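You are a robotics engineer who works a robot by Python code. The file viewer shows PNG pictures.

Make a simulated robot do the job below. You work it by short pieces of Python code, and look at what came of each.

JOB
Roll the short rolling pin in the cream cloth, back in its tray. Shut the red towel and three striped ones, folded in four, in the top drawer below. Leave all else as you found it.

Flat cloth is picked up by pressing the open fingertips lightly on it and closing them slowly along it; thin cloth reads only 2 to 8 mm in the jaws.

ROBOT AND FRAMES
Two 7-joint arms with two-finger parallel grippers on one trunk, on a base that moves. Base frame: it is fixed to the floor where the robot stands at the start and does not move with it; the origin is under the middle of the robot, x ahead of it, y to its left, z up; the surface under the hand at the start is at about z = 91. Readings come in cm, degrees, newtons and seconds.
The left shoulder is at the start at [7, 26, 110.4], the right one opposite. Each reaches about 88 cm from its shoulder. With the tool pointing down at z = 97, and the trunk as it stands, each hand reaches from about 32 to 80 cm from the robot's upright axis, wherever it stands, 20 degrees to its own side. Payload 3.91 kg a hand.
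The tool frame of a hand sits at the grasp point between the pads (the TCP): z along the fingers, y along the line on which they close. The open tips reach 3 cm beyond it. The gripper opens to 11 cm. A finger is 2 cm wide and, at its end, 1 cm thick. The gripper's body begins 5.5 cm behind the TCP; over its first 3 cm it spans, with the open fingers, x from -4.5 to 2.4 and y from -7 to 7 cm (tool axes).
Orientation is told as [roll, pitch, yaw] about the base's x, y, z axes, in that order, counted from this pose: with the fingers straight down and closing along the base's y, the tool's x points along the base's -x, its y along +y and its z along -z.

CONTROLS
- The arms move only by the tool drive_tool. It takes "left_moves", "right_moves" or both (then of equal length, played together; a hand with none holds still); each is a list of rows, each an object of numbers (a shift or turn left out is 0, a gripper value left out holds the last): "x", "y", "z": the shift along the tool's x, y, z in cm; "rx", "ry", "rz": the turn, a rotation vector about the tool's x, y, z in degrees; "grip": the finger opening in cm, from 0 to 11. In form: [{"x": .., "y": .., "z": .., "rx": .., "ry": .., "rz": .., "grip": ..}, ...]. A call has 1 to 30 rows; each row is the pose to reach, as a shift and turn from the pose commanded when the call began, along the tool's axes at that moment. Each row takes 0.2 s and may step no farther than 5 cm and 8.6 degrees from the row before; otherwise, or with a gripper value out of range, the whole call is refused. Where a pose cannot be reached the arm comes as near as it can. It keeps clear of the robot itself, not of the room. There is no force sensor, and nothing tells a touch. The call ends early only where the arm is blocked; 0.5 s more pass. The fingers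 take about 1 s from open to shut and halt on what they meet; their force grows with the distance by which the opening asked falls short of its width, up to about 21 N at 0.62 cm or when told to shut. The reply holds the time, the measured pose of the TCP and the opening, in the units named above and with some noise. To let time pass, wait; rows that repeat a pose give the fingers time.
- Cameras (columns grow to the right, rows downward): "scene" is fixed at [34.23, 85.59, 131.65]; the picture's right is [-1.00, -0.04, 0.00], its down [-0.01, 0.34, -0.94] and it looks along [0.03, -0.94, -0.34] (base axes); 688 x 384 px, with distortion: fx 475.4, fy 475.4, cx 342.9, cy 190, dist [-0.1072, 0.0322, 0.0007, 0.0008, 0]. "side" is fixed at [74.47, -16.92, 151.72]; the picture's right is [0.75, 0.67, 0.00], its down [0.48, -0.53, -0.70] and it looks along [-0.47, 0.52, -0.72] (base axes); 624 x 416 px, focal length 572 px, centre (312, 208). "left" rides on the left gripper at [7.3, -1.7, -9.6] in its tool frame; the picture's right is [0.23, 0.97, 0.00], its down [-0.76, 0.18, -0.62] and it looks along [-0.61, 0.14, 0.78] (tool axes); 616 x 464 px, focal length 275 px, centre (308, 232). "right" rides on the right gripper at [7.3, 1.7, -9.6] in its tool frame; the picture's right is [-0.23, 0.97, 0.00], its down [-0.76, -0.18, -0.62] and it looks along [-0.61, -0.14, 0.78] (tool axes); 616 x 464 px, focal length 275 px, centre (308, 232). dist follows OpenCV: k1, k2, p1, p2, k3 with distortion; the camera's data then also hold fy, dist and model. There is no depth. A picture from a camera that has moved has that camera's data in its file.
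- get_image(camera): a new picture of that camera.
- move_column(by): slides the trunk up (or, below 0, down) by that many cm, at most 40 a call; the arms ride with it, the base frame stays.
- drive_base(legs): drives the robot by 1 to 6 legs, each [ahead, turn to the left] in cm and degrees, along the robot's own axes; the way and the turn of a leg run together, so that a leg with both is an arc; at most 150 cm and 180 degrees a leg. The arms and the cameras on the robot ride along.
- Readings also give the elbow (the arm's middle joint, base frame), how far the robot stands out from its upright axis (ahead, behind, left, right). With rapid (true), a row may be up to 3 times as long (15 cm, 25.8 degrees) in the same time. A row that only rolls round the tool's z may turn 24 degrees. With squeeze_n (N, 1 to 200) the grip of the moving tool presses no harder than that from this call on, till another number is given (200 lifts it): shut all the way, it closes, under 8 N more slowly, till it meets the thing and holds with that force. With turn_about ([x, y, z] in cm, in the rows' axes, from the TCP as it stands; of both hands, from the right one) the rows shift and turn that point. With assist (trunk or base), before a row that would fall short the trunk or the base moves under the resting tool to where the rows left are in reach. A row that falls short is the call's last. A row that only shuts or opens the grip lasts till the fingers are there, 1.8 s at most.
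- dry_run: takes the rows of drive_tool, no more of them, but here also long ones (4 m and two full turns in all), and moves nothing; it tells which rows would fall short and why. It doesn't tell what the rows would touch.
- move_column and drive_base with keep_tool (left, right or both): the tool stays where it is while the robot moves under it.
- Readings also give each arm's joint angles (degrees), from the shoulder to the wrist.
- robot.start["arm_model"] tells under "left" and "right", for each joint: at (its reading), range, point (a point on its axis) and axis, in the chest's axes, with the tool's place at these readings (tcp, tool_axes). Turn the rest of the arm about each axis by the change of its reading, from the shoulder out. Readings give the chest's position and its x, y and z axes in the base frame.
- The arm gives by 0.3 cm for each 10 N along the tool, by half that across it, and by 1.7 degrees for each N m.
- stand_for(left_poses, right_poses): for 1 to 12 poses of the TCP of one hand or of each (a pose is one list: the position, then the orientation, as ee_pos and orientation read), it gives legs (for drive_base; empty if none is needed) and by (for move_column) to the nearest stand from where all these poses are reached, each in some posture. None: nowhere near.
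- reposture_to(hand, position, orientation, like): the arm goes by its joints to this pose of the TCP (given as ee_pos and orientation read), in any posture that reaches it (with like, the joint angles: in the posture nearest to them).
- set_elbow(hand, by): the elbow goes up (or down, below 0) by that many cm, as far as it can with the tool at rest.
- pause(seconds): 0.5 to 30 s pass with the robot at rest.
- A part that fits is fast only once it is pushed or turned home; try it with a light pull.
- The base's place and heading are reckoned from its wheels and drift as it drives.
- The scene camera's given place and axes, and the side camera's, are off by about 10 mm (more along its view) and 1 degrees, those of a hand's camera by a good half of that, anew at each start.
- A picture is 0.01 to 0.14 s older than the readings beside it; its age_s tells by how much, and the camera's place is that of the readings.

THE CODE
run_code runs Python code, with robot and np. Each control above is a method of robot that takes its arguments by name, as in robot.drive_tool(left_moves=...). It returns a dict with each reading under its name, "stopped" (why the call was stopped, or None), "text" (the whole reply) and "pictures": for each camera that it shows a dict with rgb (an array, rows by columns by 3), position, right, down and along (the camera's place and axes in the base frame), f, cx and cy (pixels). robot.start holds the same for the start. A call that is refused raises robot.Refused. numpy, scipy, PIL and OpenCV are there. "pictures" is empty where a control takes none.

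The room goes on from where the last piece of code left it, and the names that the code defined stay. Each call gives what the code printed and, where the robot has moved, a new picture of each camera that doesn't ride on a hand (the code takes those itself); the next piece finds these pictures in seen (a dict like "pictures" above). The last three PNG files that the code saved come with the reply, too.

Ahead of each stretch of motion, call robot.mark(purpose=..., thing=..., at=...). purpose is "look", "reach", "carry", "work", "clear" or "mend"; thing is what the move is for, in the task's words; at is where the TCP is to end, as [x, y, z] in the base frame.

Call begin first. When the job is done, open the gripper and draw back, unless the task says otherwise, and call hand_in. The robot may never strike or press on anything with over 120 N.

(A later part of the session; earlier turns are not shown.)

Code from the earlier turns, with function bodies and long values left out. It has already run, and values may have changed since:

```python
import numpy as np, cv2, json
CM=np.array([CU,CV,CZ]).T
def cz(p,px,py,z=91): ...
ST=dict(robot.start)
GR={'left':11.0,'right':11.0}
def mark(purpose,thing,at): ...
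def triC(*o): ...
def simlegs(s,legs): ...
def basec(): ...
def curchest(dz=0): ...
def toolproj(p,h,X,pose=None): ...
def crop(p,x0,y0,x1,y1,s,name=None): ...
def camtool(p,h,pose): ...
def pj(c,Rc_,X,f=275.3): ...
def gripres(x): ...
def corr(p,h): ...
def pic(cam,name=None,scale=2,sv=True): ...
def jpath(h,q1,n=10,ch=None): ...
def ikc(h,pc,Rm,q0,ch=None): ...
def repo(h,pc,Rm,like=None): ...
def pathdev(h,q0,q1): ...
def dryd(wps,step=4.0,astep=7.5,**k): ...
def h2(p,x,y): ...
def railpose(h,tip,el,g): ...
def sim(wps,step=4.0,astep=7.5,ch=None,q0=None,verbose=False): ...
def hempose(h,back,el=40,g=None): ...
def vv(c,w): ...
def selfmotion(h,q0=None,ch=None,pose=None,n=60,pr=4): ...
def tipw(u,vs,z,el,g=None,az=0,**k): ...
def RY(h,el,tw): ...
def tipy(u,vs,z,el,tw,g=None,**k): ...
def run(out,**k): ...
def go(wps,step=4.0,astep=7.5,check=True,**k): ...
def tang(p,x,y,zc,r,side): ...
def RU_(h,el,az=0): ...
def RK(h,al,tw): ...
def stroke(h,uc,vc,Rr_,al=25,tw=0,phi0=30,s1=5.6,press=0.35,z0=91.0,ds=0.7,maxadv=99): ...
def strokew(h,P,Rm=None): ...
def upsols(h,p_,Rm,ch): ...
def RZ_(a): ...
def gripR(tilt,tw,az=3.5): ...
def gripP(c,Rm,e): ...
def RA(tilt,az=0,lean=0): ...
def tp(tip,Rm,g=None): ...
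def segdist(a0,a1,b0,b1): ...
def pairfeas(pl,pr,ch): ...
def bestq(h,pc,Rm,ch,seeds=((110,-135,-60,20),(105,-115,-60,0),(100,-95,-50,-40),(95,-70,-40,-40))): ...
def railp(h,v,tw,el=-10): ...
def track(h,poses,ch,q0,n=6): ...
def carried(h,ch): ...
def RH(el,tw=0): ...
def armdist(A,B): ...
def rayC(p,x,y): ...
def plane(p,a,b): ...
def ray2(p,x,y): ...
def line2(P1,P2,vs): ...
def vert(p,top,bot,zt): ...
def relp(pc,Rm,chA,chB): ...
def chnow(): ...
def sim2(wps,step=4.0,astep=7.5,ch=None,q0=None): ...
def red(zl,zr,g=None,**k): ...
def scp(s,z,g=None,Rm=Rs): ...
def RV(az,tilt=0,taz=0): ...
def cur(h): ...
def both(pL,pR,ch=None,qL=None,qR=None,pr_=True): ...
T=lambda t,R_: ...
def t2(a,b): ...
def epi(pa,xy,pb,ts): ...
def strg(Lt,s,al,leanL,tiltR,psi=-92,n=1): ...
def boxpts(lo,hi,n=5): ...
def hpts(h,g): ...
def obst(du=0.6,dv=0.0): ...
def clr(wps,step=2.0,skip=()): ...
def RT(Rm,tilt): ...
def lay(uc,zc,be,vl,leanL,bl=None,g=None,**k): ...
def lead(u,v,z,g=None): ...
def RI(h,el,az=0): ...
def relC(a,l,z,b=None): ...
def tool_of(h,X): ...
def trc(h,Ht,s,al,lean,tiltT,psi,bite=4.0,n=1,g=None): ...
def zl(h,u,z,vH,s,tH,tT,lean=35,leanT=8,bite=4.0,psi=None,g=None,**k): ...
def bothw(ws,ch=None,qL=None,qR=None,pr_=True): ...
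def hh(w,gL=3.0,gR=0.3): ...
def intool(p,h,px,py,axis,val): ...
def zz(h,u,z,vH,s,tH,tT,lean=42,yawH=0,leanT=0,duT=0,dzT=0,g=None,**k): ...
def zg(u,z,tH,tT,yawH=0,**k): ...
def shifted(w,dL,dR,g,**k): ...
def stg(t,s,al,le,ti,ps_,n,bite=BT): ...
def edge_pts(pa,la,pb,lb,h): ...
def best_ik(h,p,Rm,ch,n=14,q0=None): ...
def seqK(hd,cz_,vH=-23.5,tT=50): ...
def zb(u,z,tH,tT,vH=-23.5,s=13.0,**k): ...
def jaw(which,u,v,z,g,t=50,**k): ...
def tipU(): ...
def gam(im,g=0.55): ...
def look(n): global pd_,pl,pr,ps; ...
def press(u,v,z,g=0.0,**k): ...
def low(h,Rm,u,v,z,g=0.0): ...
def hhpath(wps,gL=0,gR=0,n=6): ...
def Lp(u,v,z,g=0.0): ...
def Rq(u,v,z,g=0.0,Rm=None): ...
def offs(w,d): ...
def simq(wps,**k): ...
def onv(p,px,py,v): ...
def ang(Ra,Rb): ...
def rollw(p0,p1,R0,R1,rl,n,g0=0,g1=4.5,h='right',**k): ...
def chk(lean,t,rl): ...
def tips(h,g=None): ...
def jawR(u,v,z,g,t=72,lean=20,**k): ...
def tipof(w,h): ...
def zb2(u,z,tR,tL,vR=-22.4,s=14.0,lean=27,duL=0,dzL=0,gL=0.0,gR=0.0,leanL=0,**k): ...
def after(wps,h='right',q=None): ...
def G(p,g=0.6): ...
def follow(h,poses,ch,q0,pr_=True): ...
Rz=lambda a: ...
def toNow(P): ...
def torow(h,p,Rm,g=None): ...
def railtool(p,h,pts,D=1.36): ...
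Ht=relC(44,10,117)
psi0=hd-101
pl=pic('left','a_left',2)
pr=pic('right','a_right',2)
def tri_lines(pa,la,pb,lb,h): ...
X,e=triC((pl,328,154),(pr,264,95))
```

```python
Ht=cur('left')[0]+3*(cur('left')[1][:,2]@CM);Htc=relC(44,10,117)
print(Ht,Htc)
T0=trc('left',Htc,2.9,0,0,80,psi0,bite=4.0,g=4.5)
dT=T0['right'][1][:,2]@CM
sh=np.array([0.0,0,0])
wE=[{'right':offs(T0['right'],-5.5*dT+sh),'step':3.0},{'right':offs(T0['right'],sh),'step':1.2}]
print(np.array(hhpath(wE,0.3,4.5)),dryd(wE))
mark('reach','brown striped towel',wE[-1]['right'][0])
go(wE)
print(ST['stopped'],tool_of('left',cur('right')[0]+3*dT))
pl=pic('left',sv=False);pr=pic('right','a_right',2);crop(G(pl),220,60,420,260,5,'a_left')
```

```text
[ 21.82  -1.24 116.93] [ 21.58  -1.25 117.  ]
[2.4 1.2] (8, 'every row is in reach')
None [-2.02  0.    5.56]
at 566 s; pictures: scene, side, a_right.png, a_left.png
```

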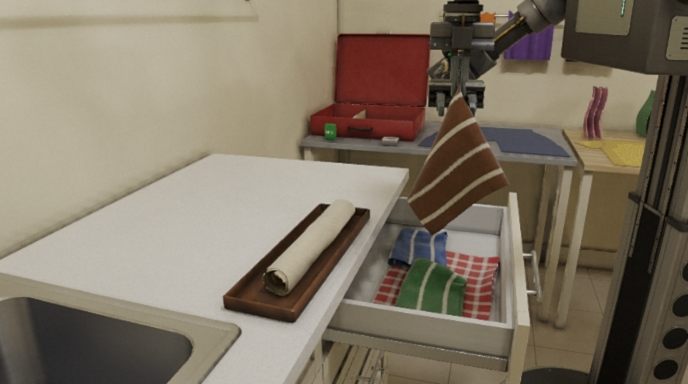

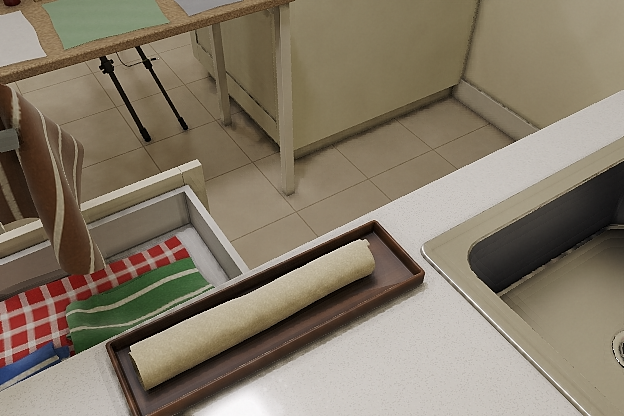

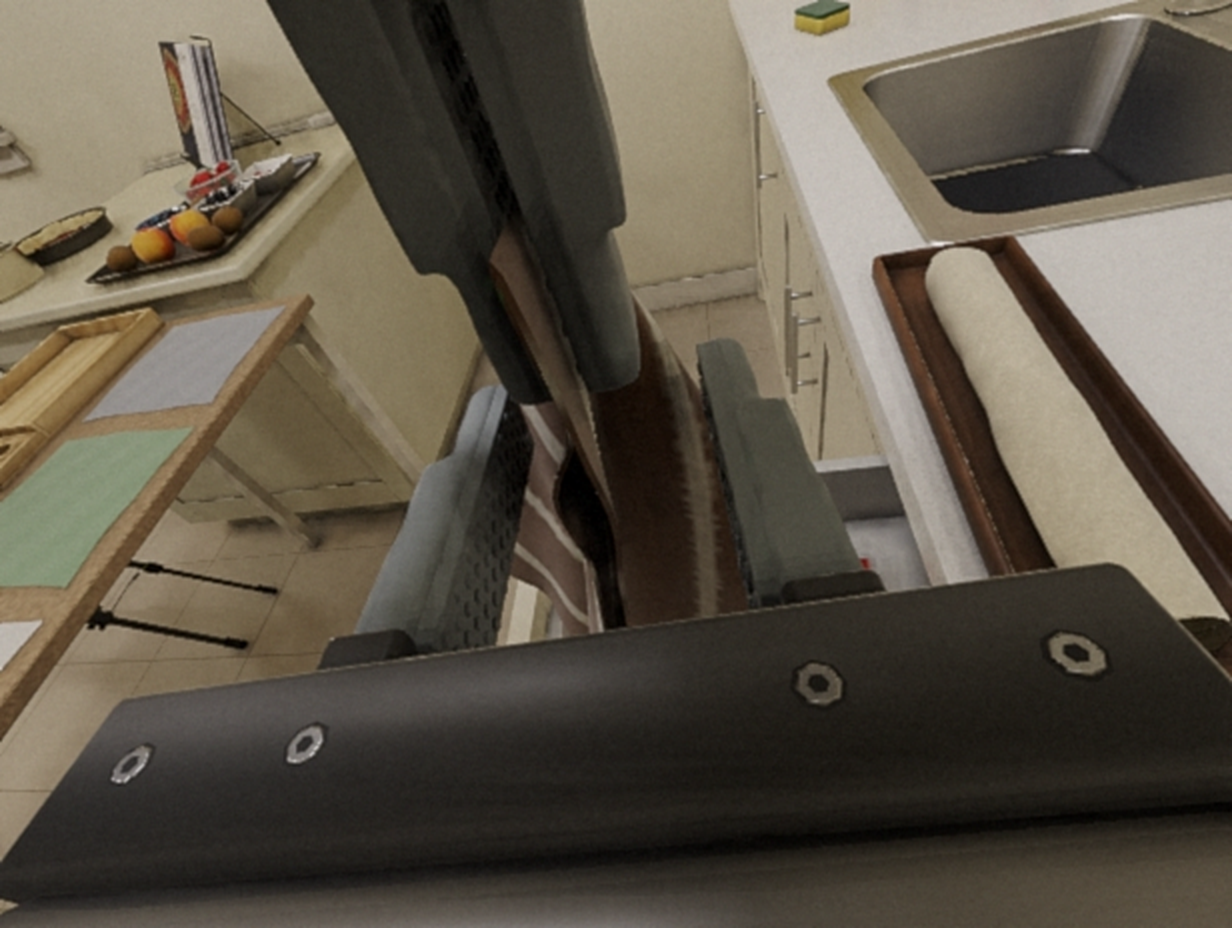

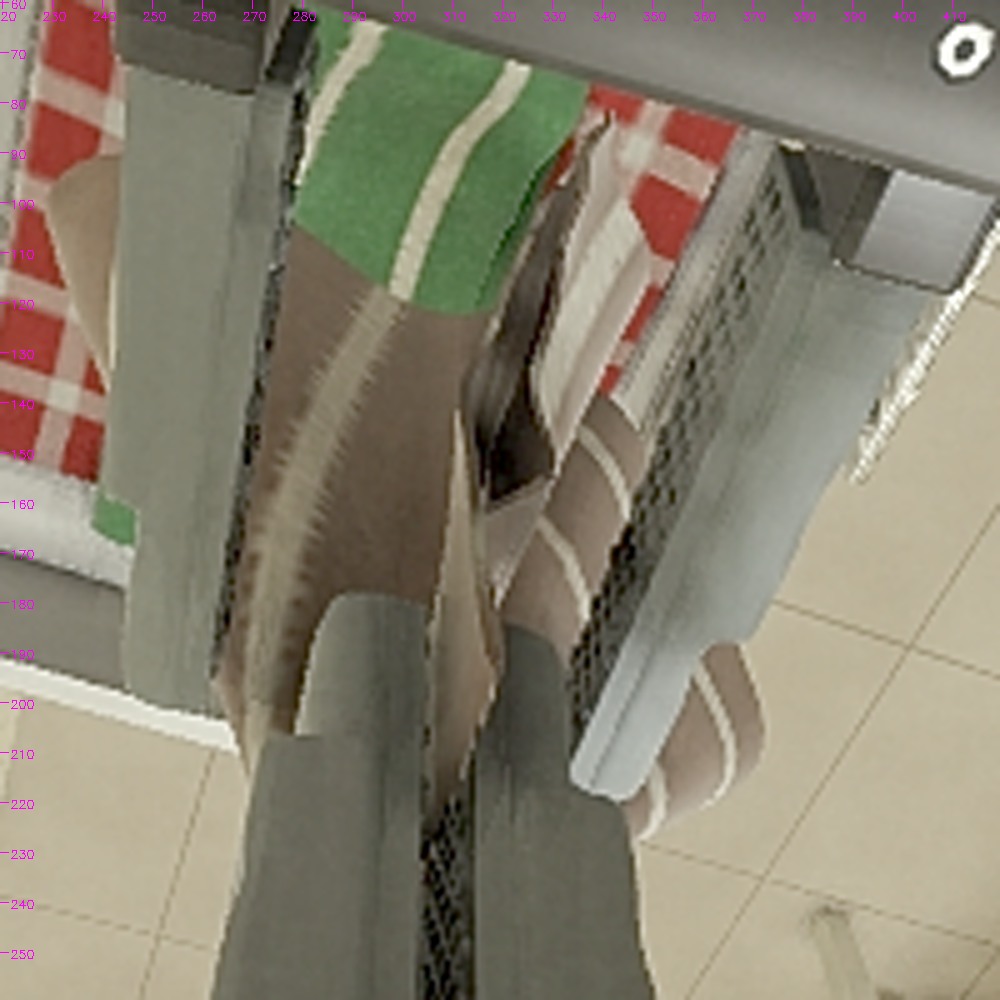

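```python
mark('reach','brown striped towel',T0['right'][0])
go([{'right':(T0['right'][0],T0['right'][1],1.0),'n':4}])
print(ST['right_gripper_width'])
pl=pic('left',sv=False);pr=pic('right',sv=False);crop(G(pl),220,60,420,260,5,'a_left');crop(G(pr,0.5),220,100,400,330,5,'a_right')
```

```text
0.96
at 568 s; pictures: scene, side, a_left.png, a_right.png
```

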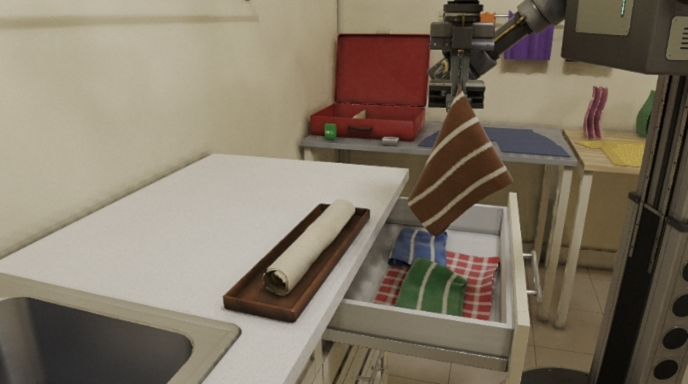

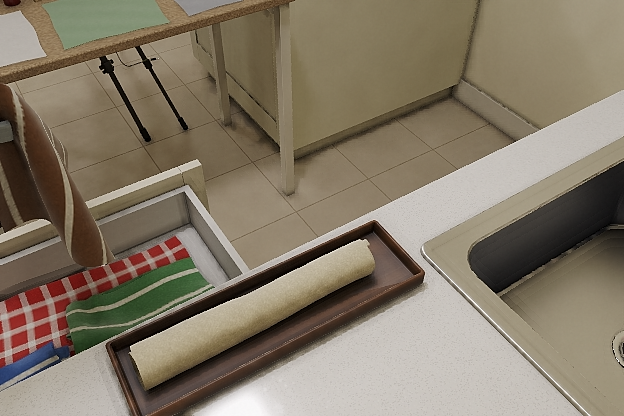

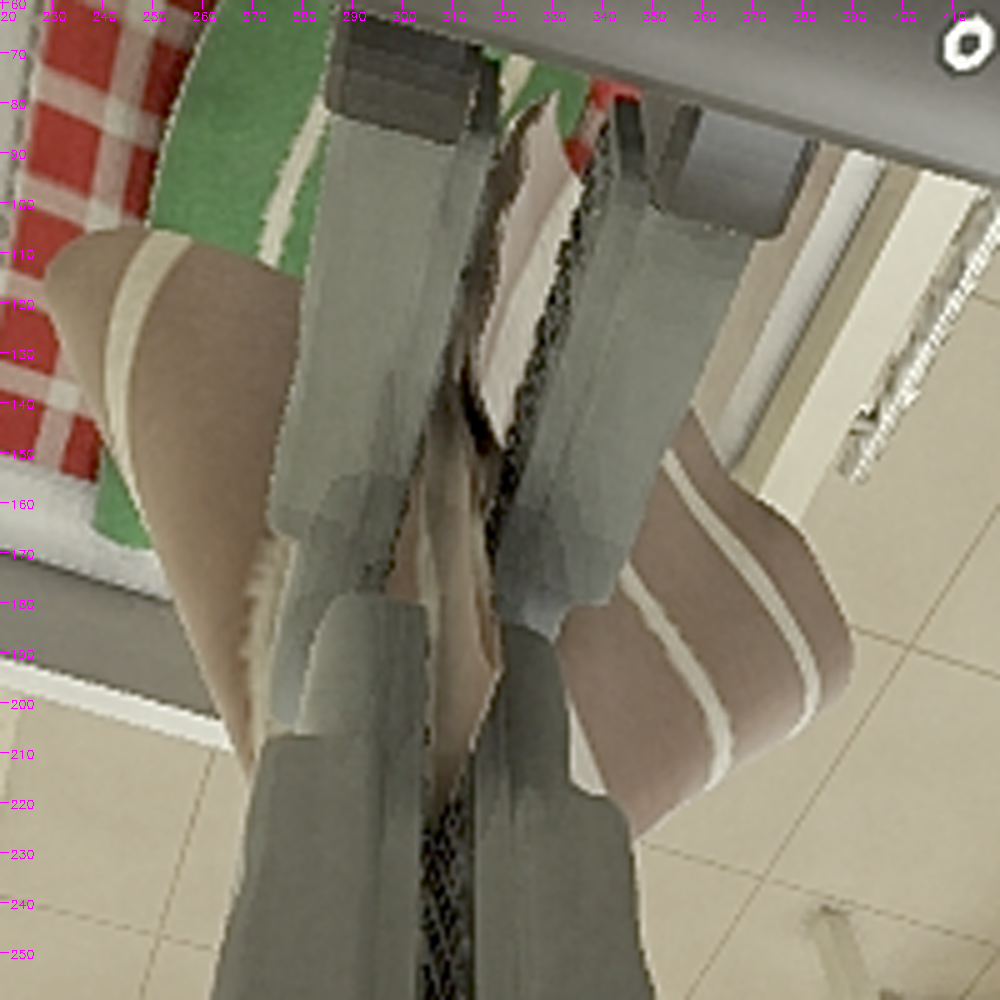

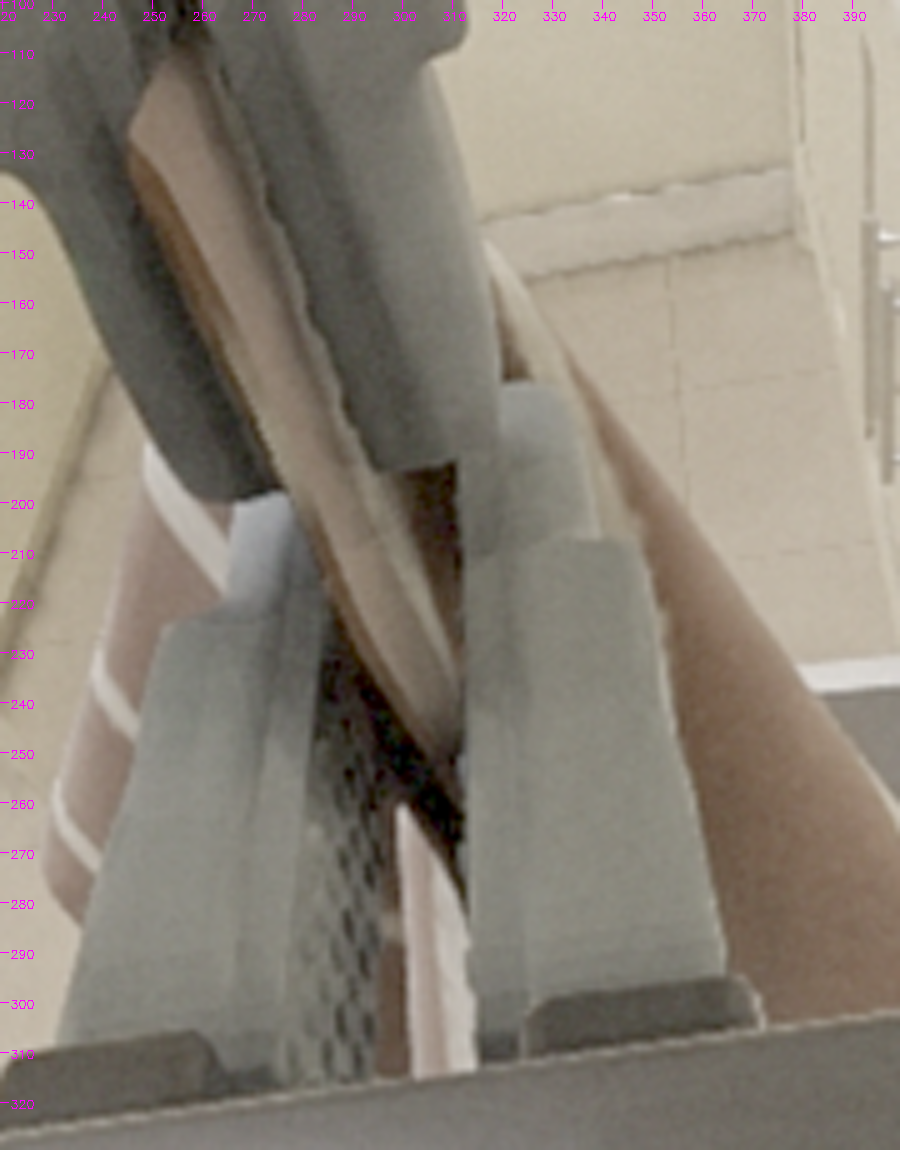

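```python
go([{'right':(T0['right'][0],T0['right'][1],0.0)}],squeeze_n=1.5)
print(ST['right_gripper_width'],ST['left_gripper_width'])
H0=Htc;H1=np.array([20.5,-5.5,110.])
seq=[(4.5,14,3,70),(6.8,34,12,53),(9.5,54,22,37),(11.8,62,27,29),(14,70,32,22)]
TS=[trc('left',H0+(H1-H0)*(i+1)/5,*s_,psi0+(-95-psi0)*(i+1)/5,bite=4.0,n=n_) for i,(s_,n_) in enumerate(zip(seq,(3,4,4,3,3)))]
print([[w_[h][2] if len(w_[h])>2 else None for h in ('left','right')] for w_ in TS],GR)
print(np.array(hhpath(TS,0.3,0.3)),dryd(TS,step=2.0,astep=6))
for w_ in TS: print(tipof(w_,'left'),tipof(w_,'right'))
pr=pic('right',sv=False);crop(G(pr,0.5),220,100,400,330,5,'a_right')
```

```text
0.3 0.3
[[None, None], [None, None], [None, None], [None, None], [None, None]] {'left': 0.0, 'right': np.float64(0.0)}
[1.2 1.7 2.2 3.6 5.2] (17, 'every row is in reach')
[ 21.36  -2.1  115.6 ] [ 21.31  -1.27 111.25]
[ 21.15  -2.95 114.2 ] [ 21.21  -5.01 108.04]
[ 20.93  -3.8  112.8 ] [ 20.88 -10.02 106.27]
[ 20.72  -4.65 111.4 ] [ 20.28 -13.77 104.73]
[ 20.5  -5.5 110. ] [ 19.45 -17.49 103.95]
at 571 s; pictures: scene, side, a_right.png
```

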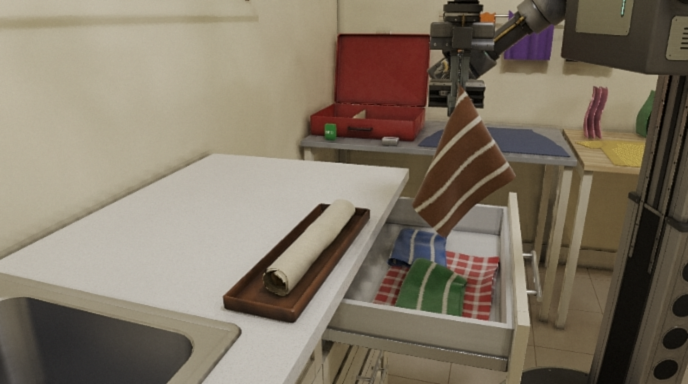

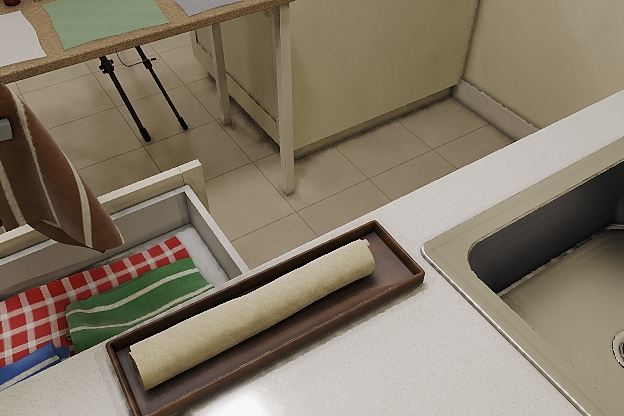

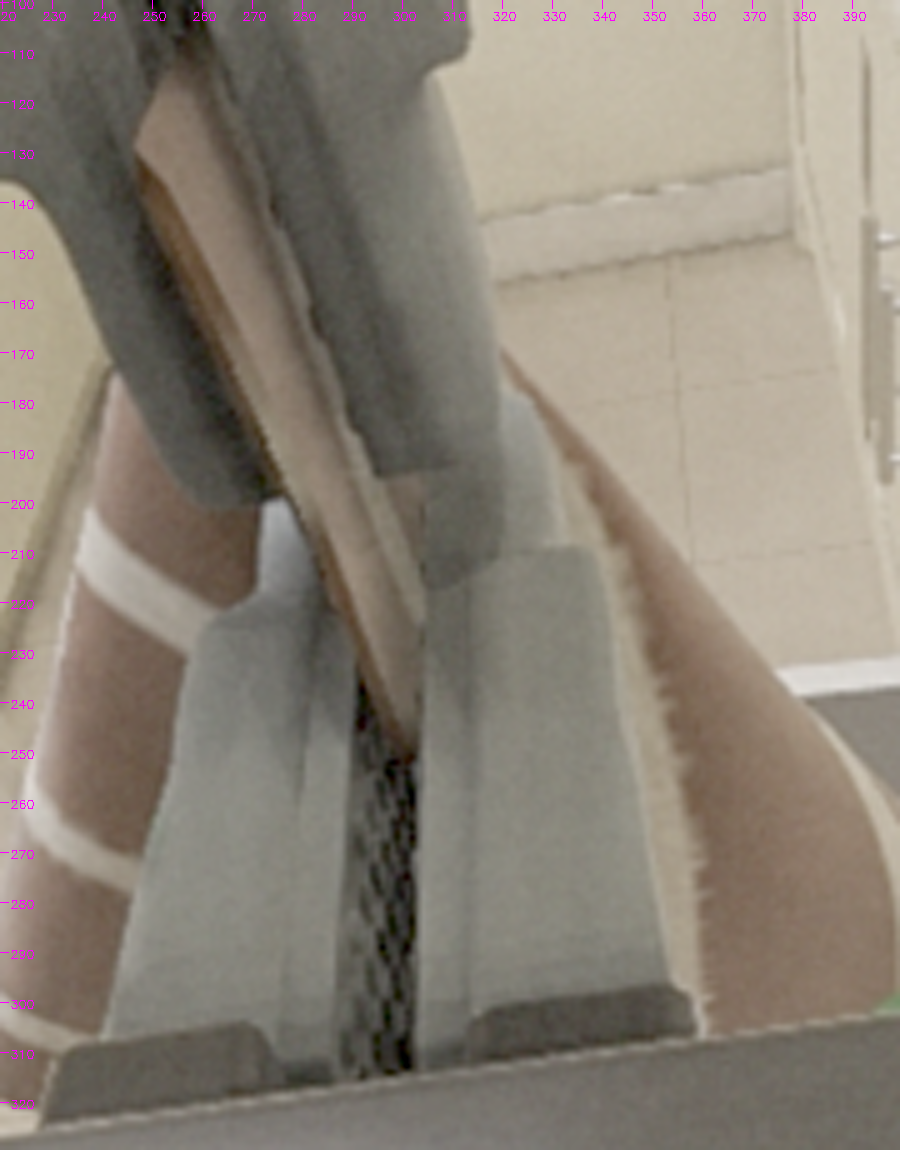

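```python
mark('work','brown striped towel',TS[-1]['right'][0])
go(TS[:3],step=2.0,astep=6)
print(ST['right_gripper_width'],ST['left_gripper_width'],ST['stopped'])
pr=pic('right','a_right',2);pl=pic('left','a_left',2)
```

```text
0.33 0.3 None
at 576 s; pictures: scene, side, a_right.png, a_left.png
```

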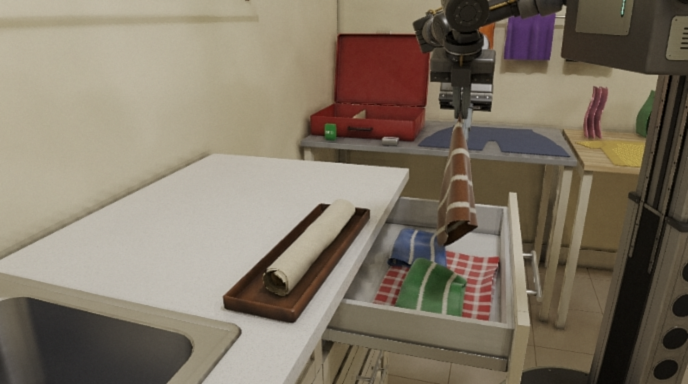

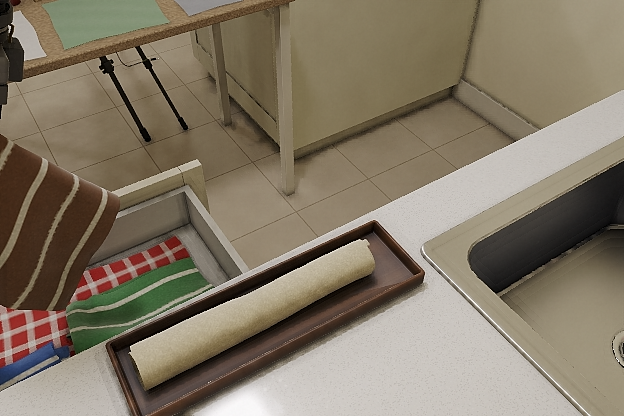

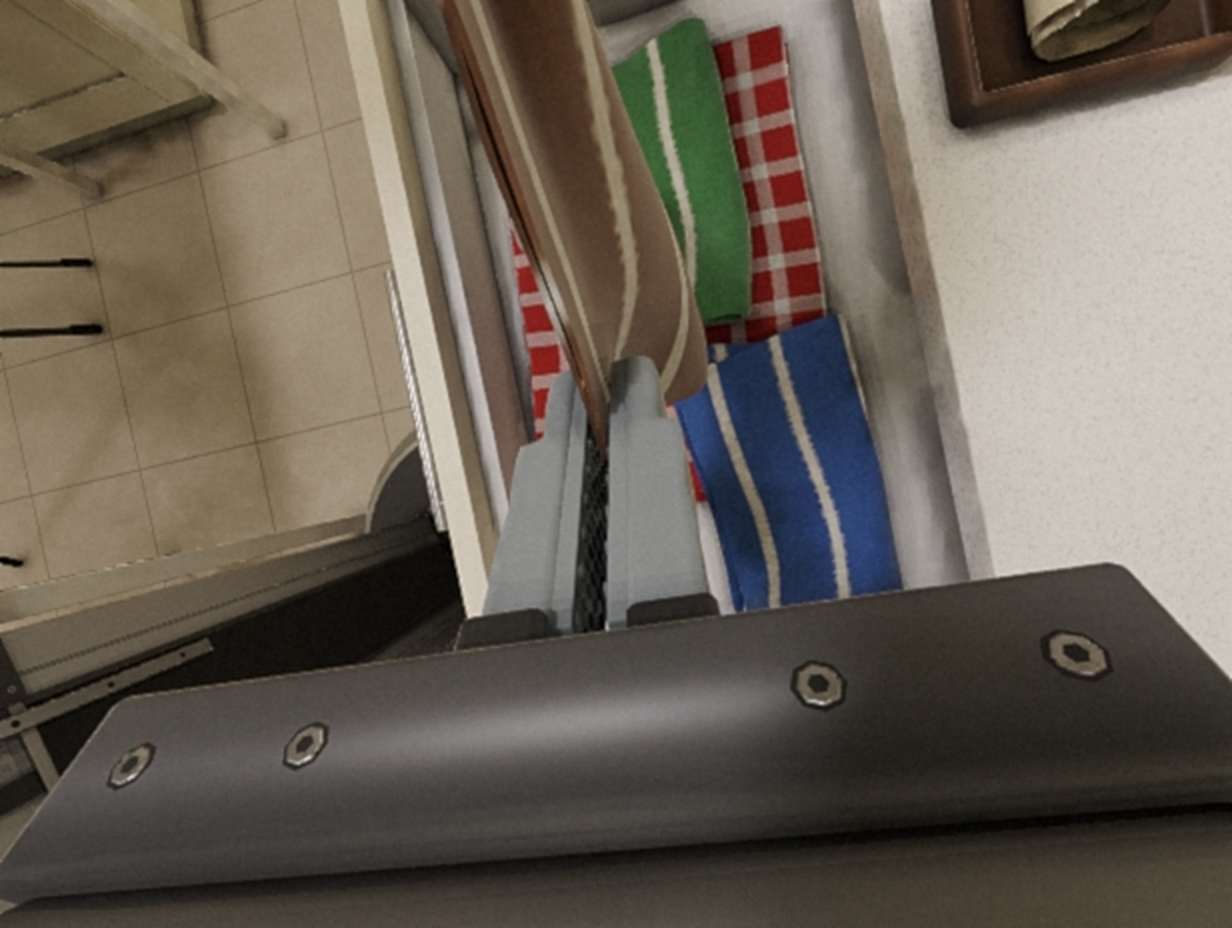

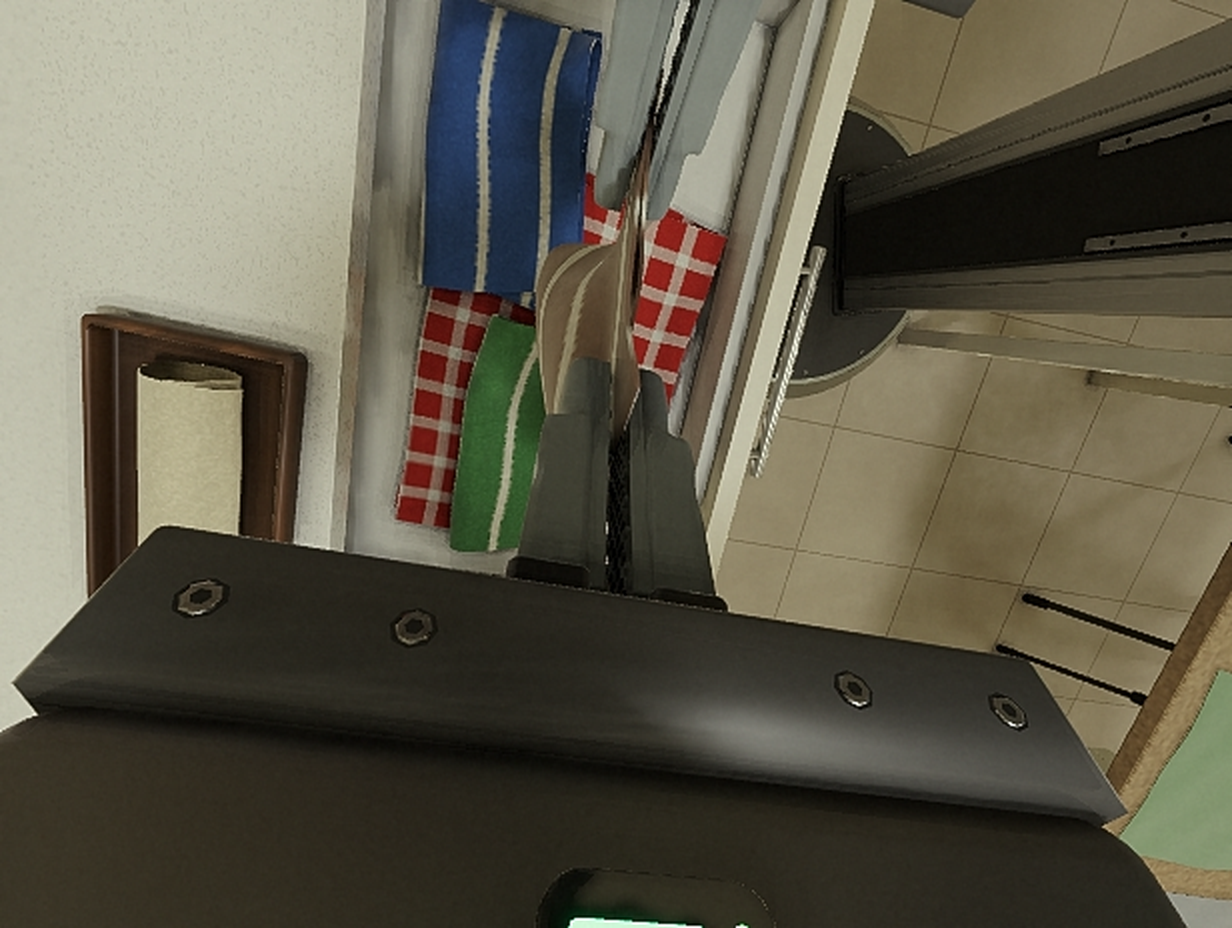

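```python
print(intool(pr,'right',300,230,0,1.0))
go(TS[3:],step=2.0,astep=6)
print(ST['right_gripper_width'],ST['left_gripper_width'],ST['stopped'])
pr=pic('right','a_right',2);pl=pic('left','a_left',2)
pc=pic('scene',sv=False);crop(G(pc),400,90,520,290,5,'a_crop')
```

```text
[ 1.    0.1  -1.29]
0.33 0.3 None
at 578 s; pictures: scene, side, a_right.png, a_left.png, a_crop.png
```

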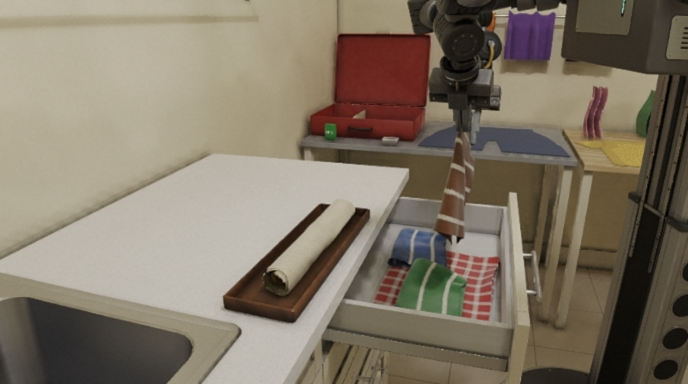

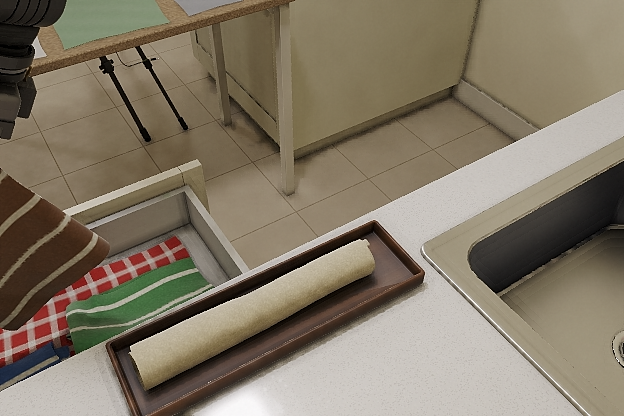

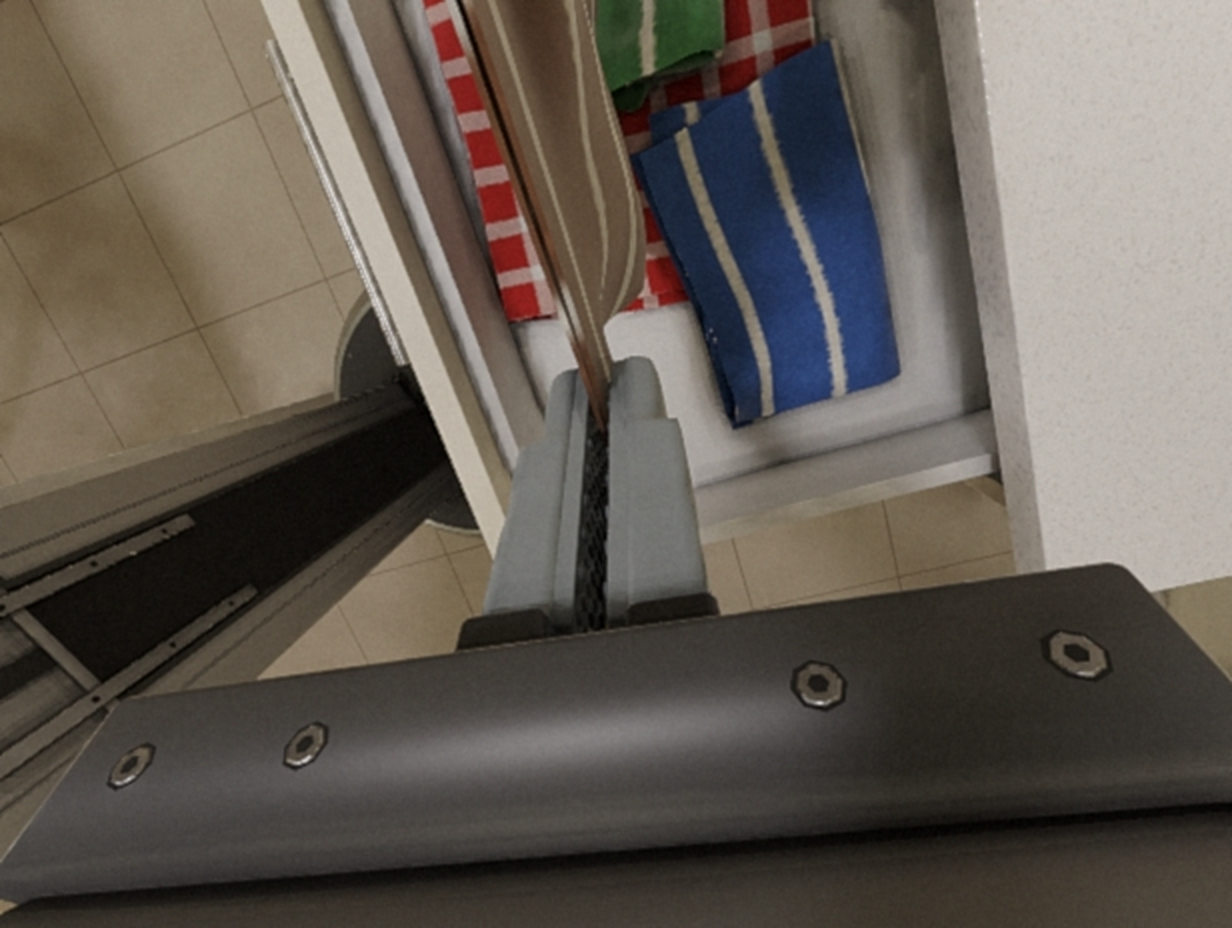

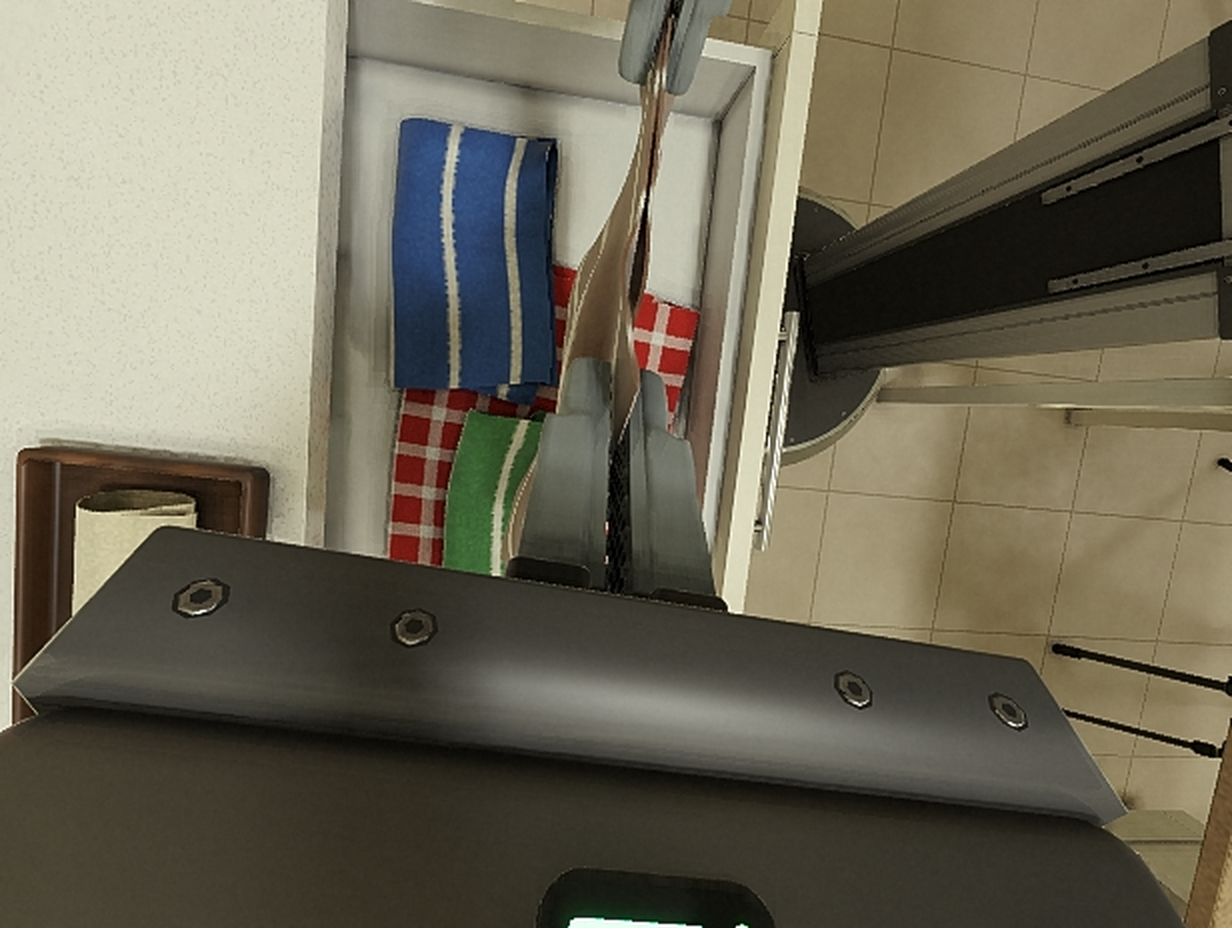

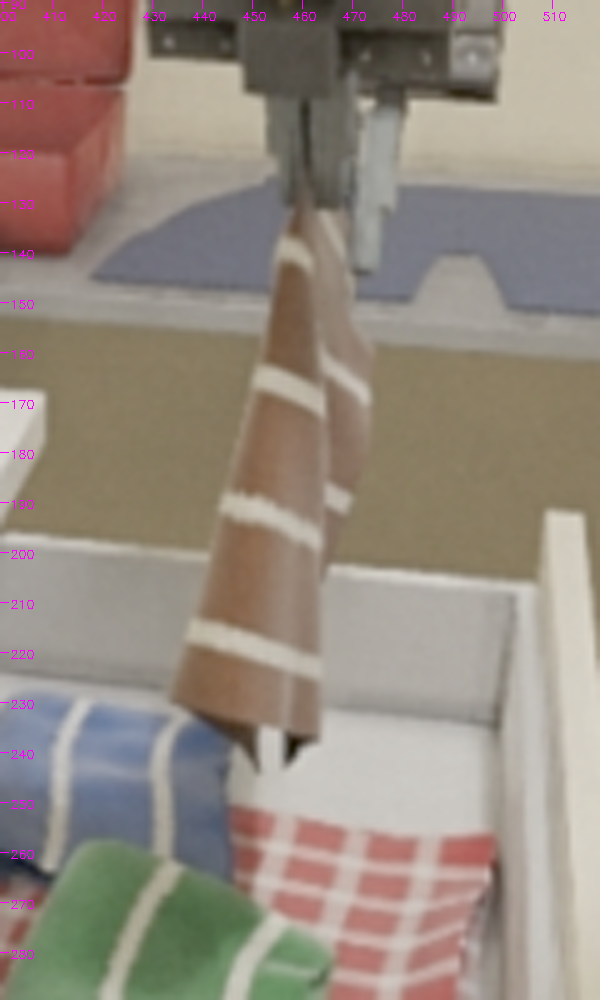

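```python
print('bite',3-intool(pr,'right',301,217,0,1.0)[2])
print('blue',[np.round(cz(pl,x/2,y/2,z),1) for x,y,z in [(400,122,78.8),(395,386,78.8),(557,141,78.3),(556,385,78.3),(535,403,78.2)]])
print('blue R',[np.round(cz(pr,x/2,y/2,z),1) for x,y,z in [(900,375,78.8),(830,42,78.8),(733,428,78.3),(635,157,78.3)]])
print('counter lip',cz(pl,163,10,91),cz(pl,154,220,91),cz(pr,487,20,91),cz(pr,521,270,91))
print('rwall top inner',cz(pl,378,34,85),cz(pl,250,14,85),cz(pr,420,245,85),'floor corner',cz(pl,360,61,77.4))
print('panel top inner/outer',cz(pl,397,10,87.7),cz(pl,410,10,87.7),cz(pl,362,280,87.7),cz(pl,375,280,87.7))
print('handle',cz(pl,395,157,80.55),cz(pl,380,273,80.55),cz(pr,135,21,80.55))
```

```text
bite 3.2800000000000002
blue [array([ 35.6, -24.4,  78.8]), array([34.7, -4.7, 78.8]), array([ 23.8, -25.2,  78.3]), array([22.1, -6.3, 78.3]), array([23.6, -4.6, 78.2])]
blue R [array([ 35. , -25.3,  78.8]), array([34.3, -5. , 78.8]), array([ 23.6, -25.9,  78.3]), array([21.9, -7.1, 78.3])]
counter lip [ 36.21 -23.81  91.  ] [36.04 -1.27 91.  ] [ 35.48 -10.12  91.  ] [ 35.92 -32.16  91.  ]
rwall top inner [ 10.61 -29.28  85.  ] [ 28.   -28.62  85.  ] [ 28.47 -29.67  85.  ] floor corner [ 10.76 -29.25  77.4 ]
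panel top inner/outer [  9.34 -30.92  87.7 ] [  7.61 -31.24  87.7 ] [ 9.11  4.86 87.7 ] [ 7.19  4.71 87.7 ]
handle [  3.76 -14.1   80.55] [ 3.49  5.37 80.55] [ 2.89  5.23 80.55]
at 578 s; pictures: none, as the robot has not moved
```

```python
OB=obst(0.4,-0.3)
vH=-7.2;sB=13.8
def zB(u,z,tH,tT,yaw=0,duT=0,dzT=0,s=None,vH_=None,**k):
    # tracer bites 1 cm deeper than the holder
    return zz('left',u,z,vH if vH_ is None else vH_,sB if s is None else s,tH,tT,yawH=yaw,duT=duT+np.sin(np.radians(tT)),dzT=dzT-np.cos(np.radians(tT)),**k)
wH=[zB(15.5,102.8,-8,-8)]
wS=[zB(17,99.9,-8,-8),zB(25,97,3,3,2),zB(27.7,95.3,9,9,4),zB(29,91.8,16,19,7),zB(29.5,88.6,21,26,10)]
wF=[zB(27.7,86.6,20,25,8),zB(25.4,84,17,20,3),zB(23.9,82.1,14,15),zB(23.2,81.3,13,14)]
A_=wH+wS+wF
print(np.array(hhpath(A_,0.3,0.3)));clr(A_,step=1.0);print(simq(A_));print(dryd(A_,step=3,astep=7))
for w_ in (wH[0],wF[-1]): print(tipof(w_,'left'),tipof(w_,'right'))
```

```text
[3.4 3.4 3.3 3.3 3.3 3.3 3.3 3.3 3.4 3.4]
left clear {'counter': (np.float64(3.1), 35)} of 47
right clear {} of 47
left n 16 err 0.0 margin 21 minz elb 120 w5 103 end [  58   22 -120   76  -10    9 -151] elb [  7.  23. 120.]
right n 16 err 0.0 margin 5 minz elb 121 w5 108 end [  61    7 -120   91  -61  -43  -77] elb [ 29. -38. 121.]
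arm dist [15, 15, 15, 15, 15, 15, 15, 15, 15, 15, 15, 15, 15, 15, 15, 15]

(20, 'every row is in reach')
[ 15.43  -7.67 102.28] [ 15.36 -20.96 101.81]
[23.32 -7.67 80.79] [ 23.44 -20.96  80.33]
at 578 s; pictures: scene, side
```

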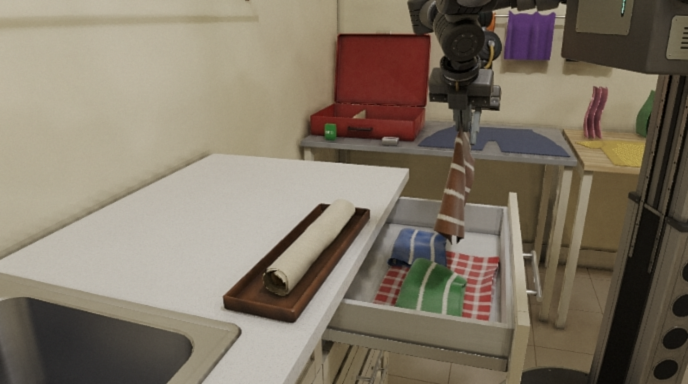

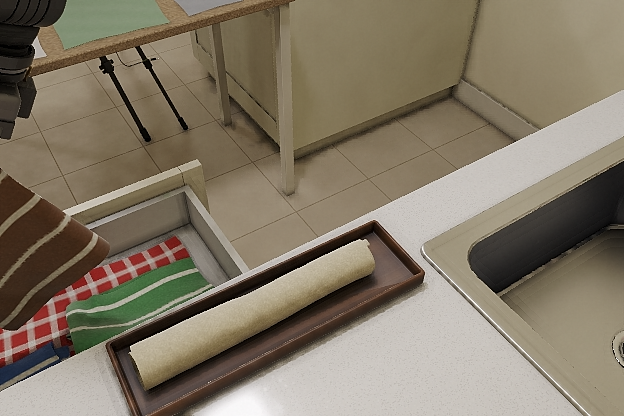

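```python
mark('carry','brown striped towel',wH[-1]['left'][0])
go(wH,step=1.3,astep=4,squeeze_n=200)
print(ST['right_gripper_width'],ST['left_gripper_width'],ST['stopped'],ST['right_joint angles'])
pr=pic('right','a_right',2);pl=pic('left','a_left',2)
pc=pic('scene',sv=False);crop(G(pc),420,120,530,290,6,'a_crop')
```

```text
0.3 0.3 None [87.2, 9.4, -109.3, 125.0, -69.7, -7.4, -49.8]
at 582 s; pictures: scene, side, a_right.png, a_left.png, a_crop.png
```

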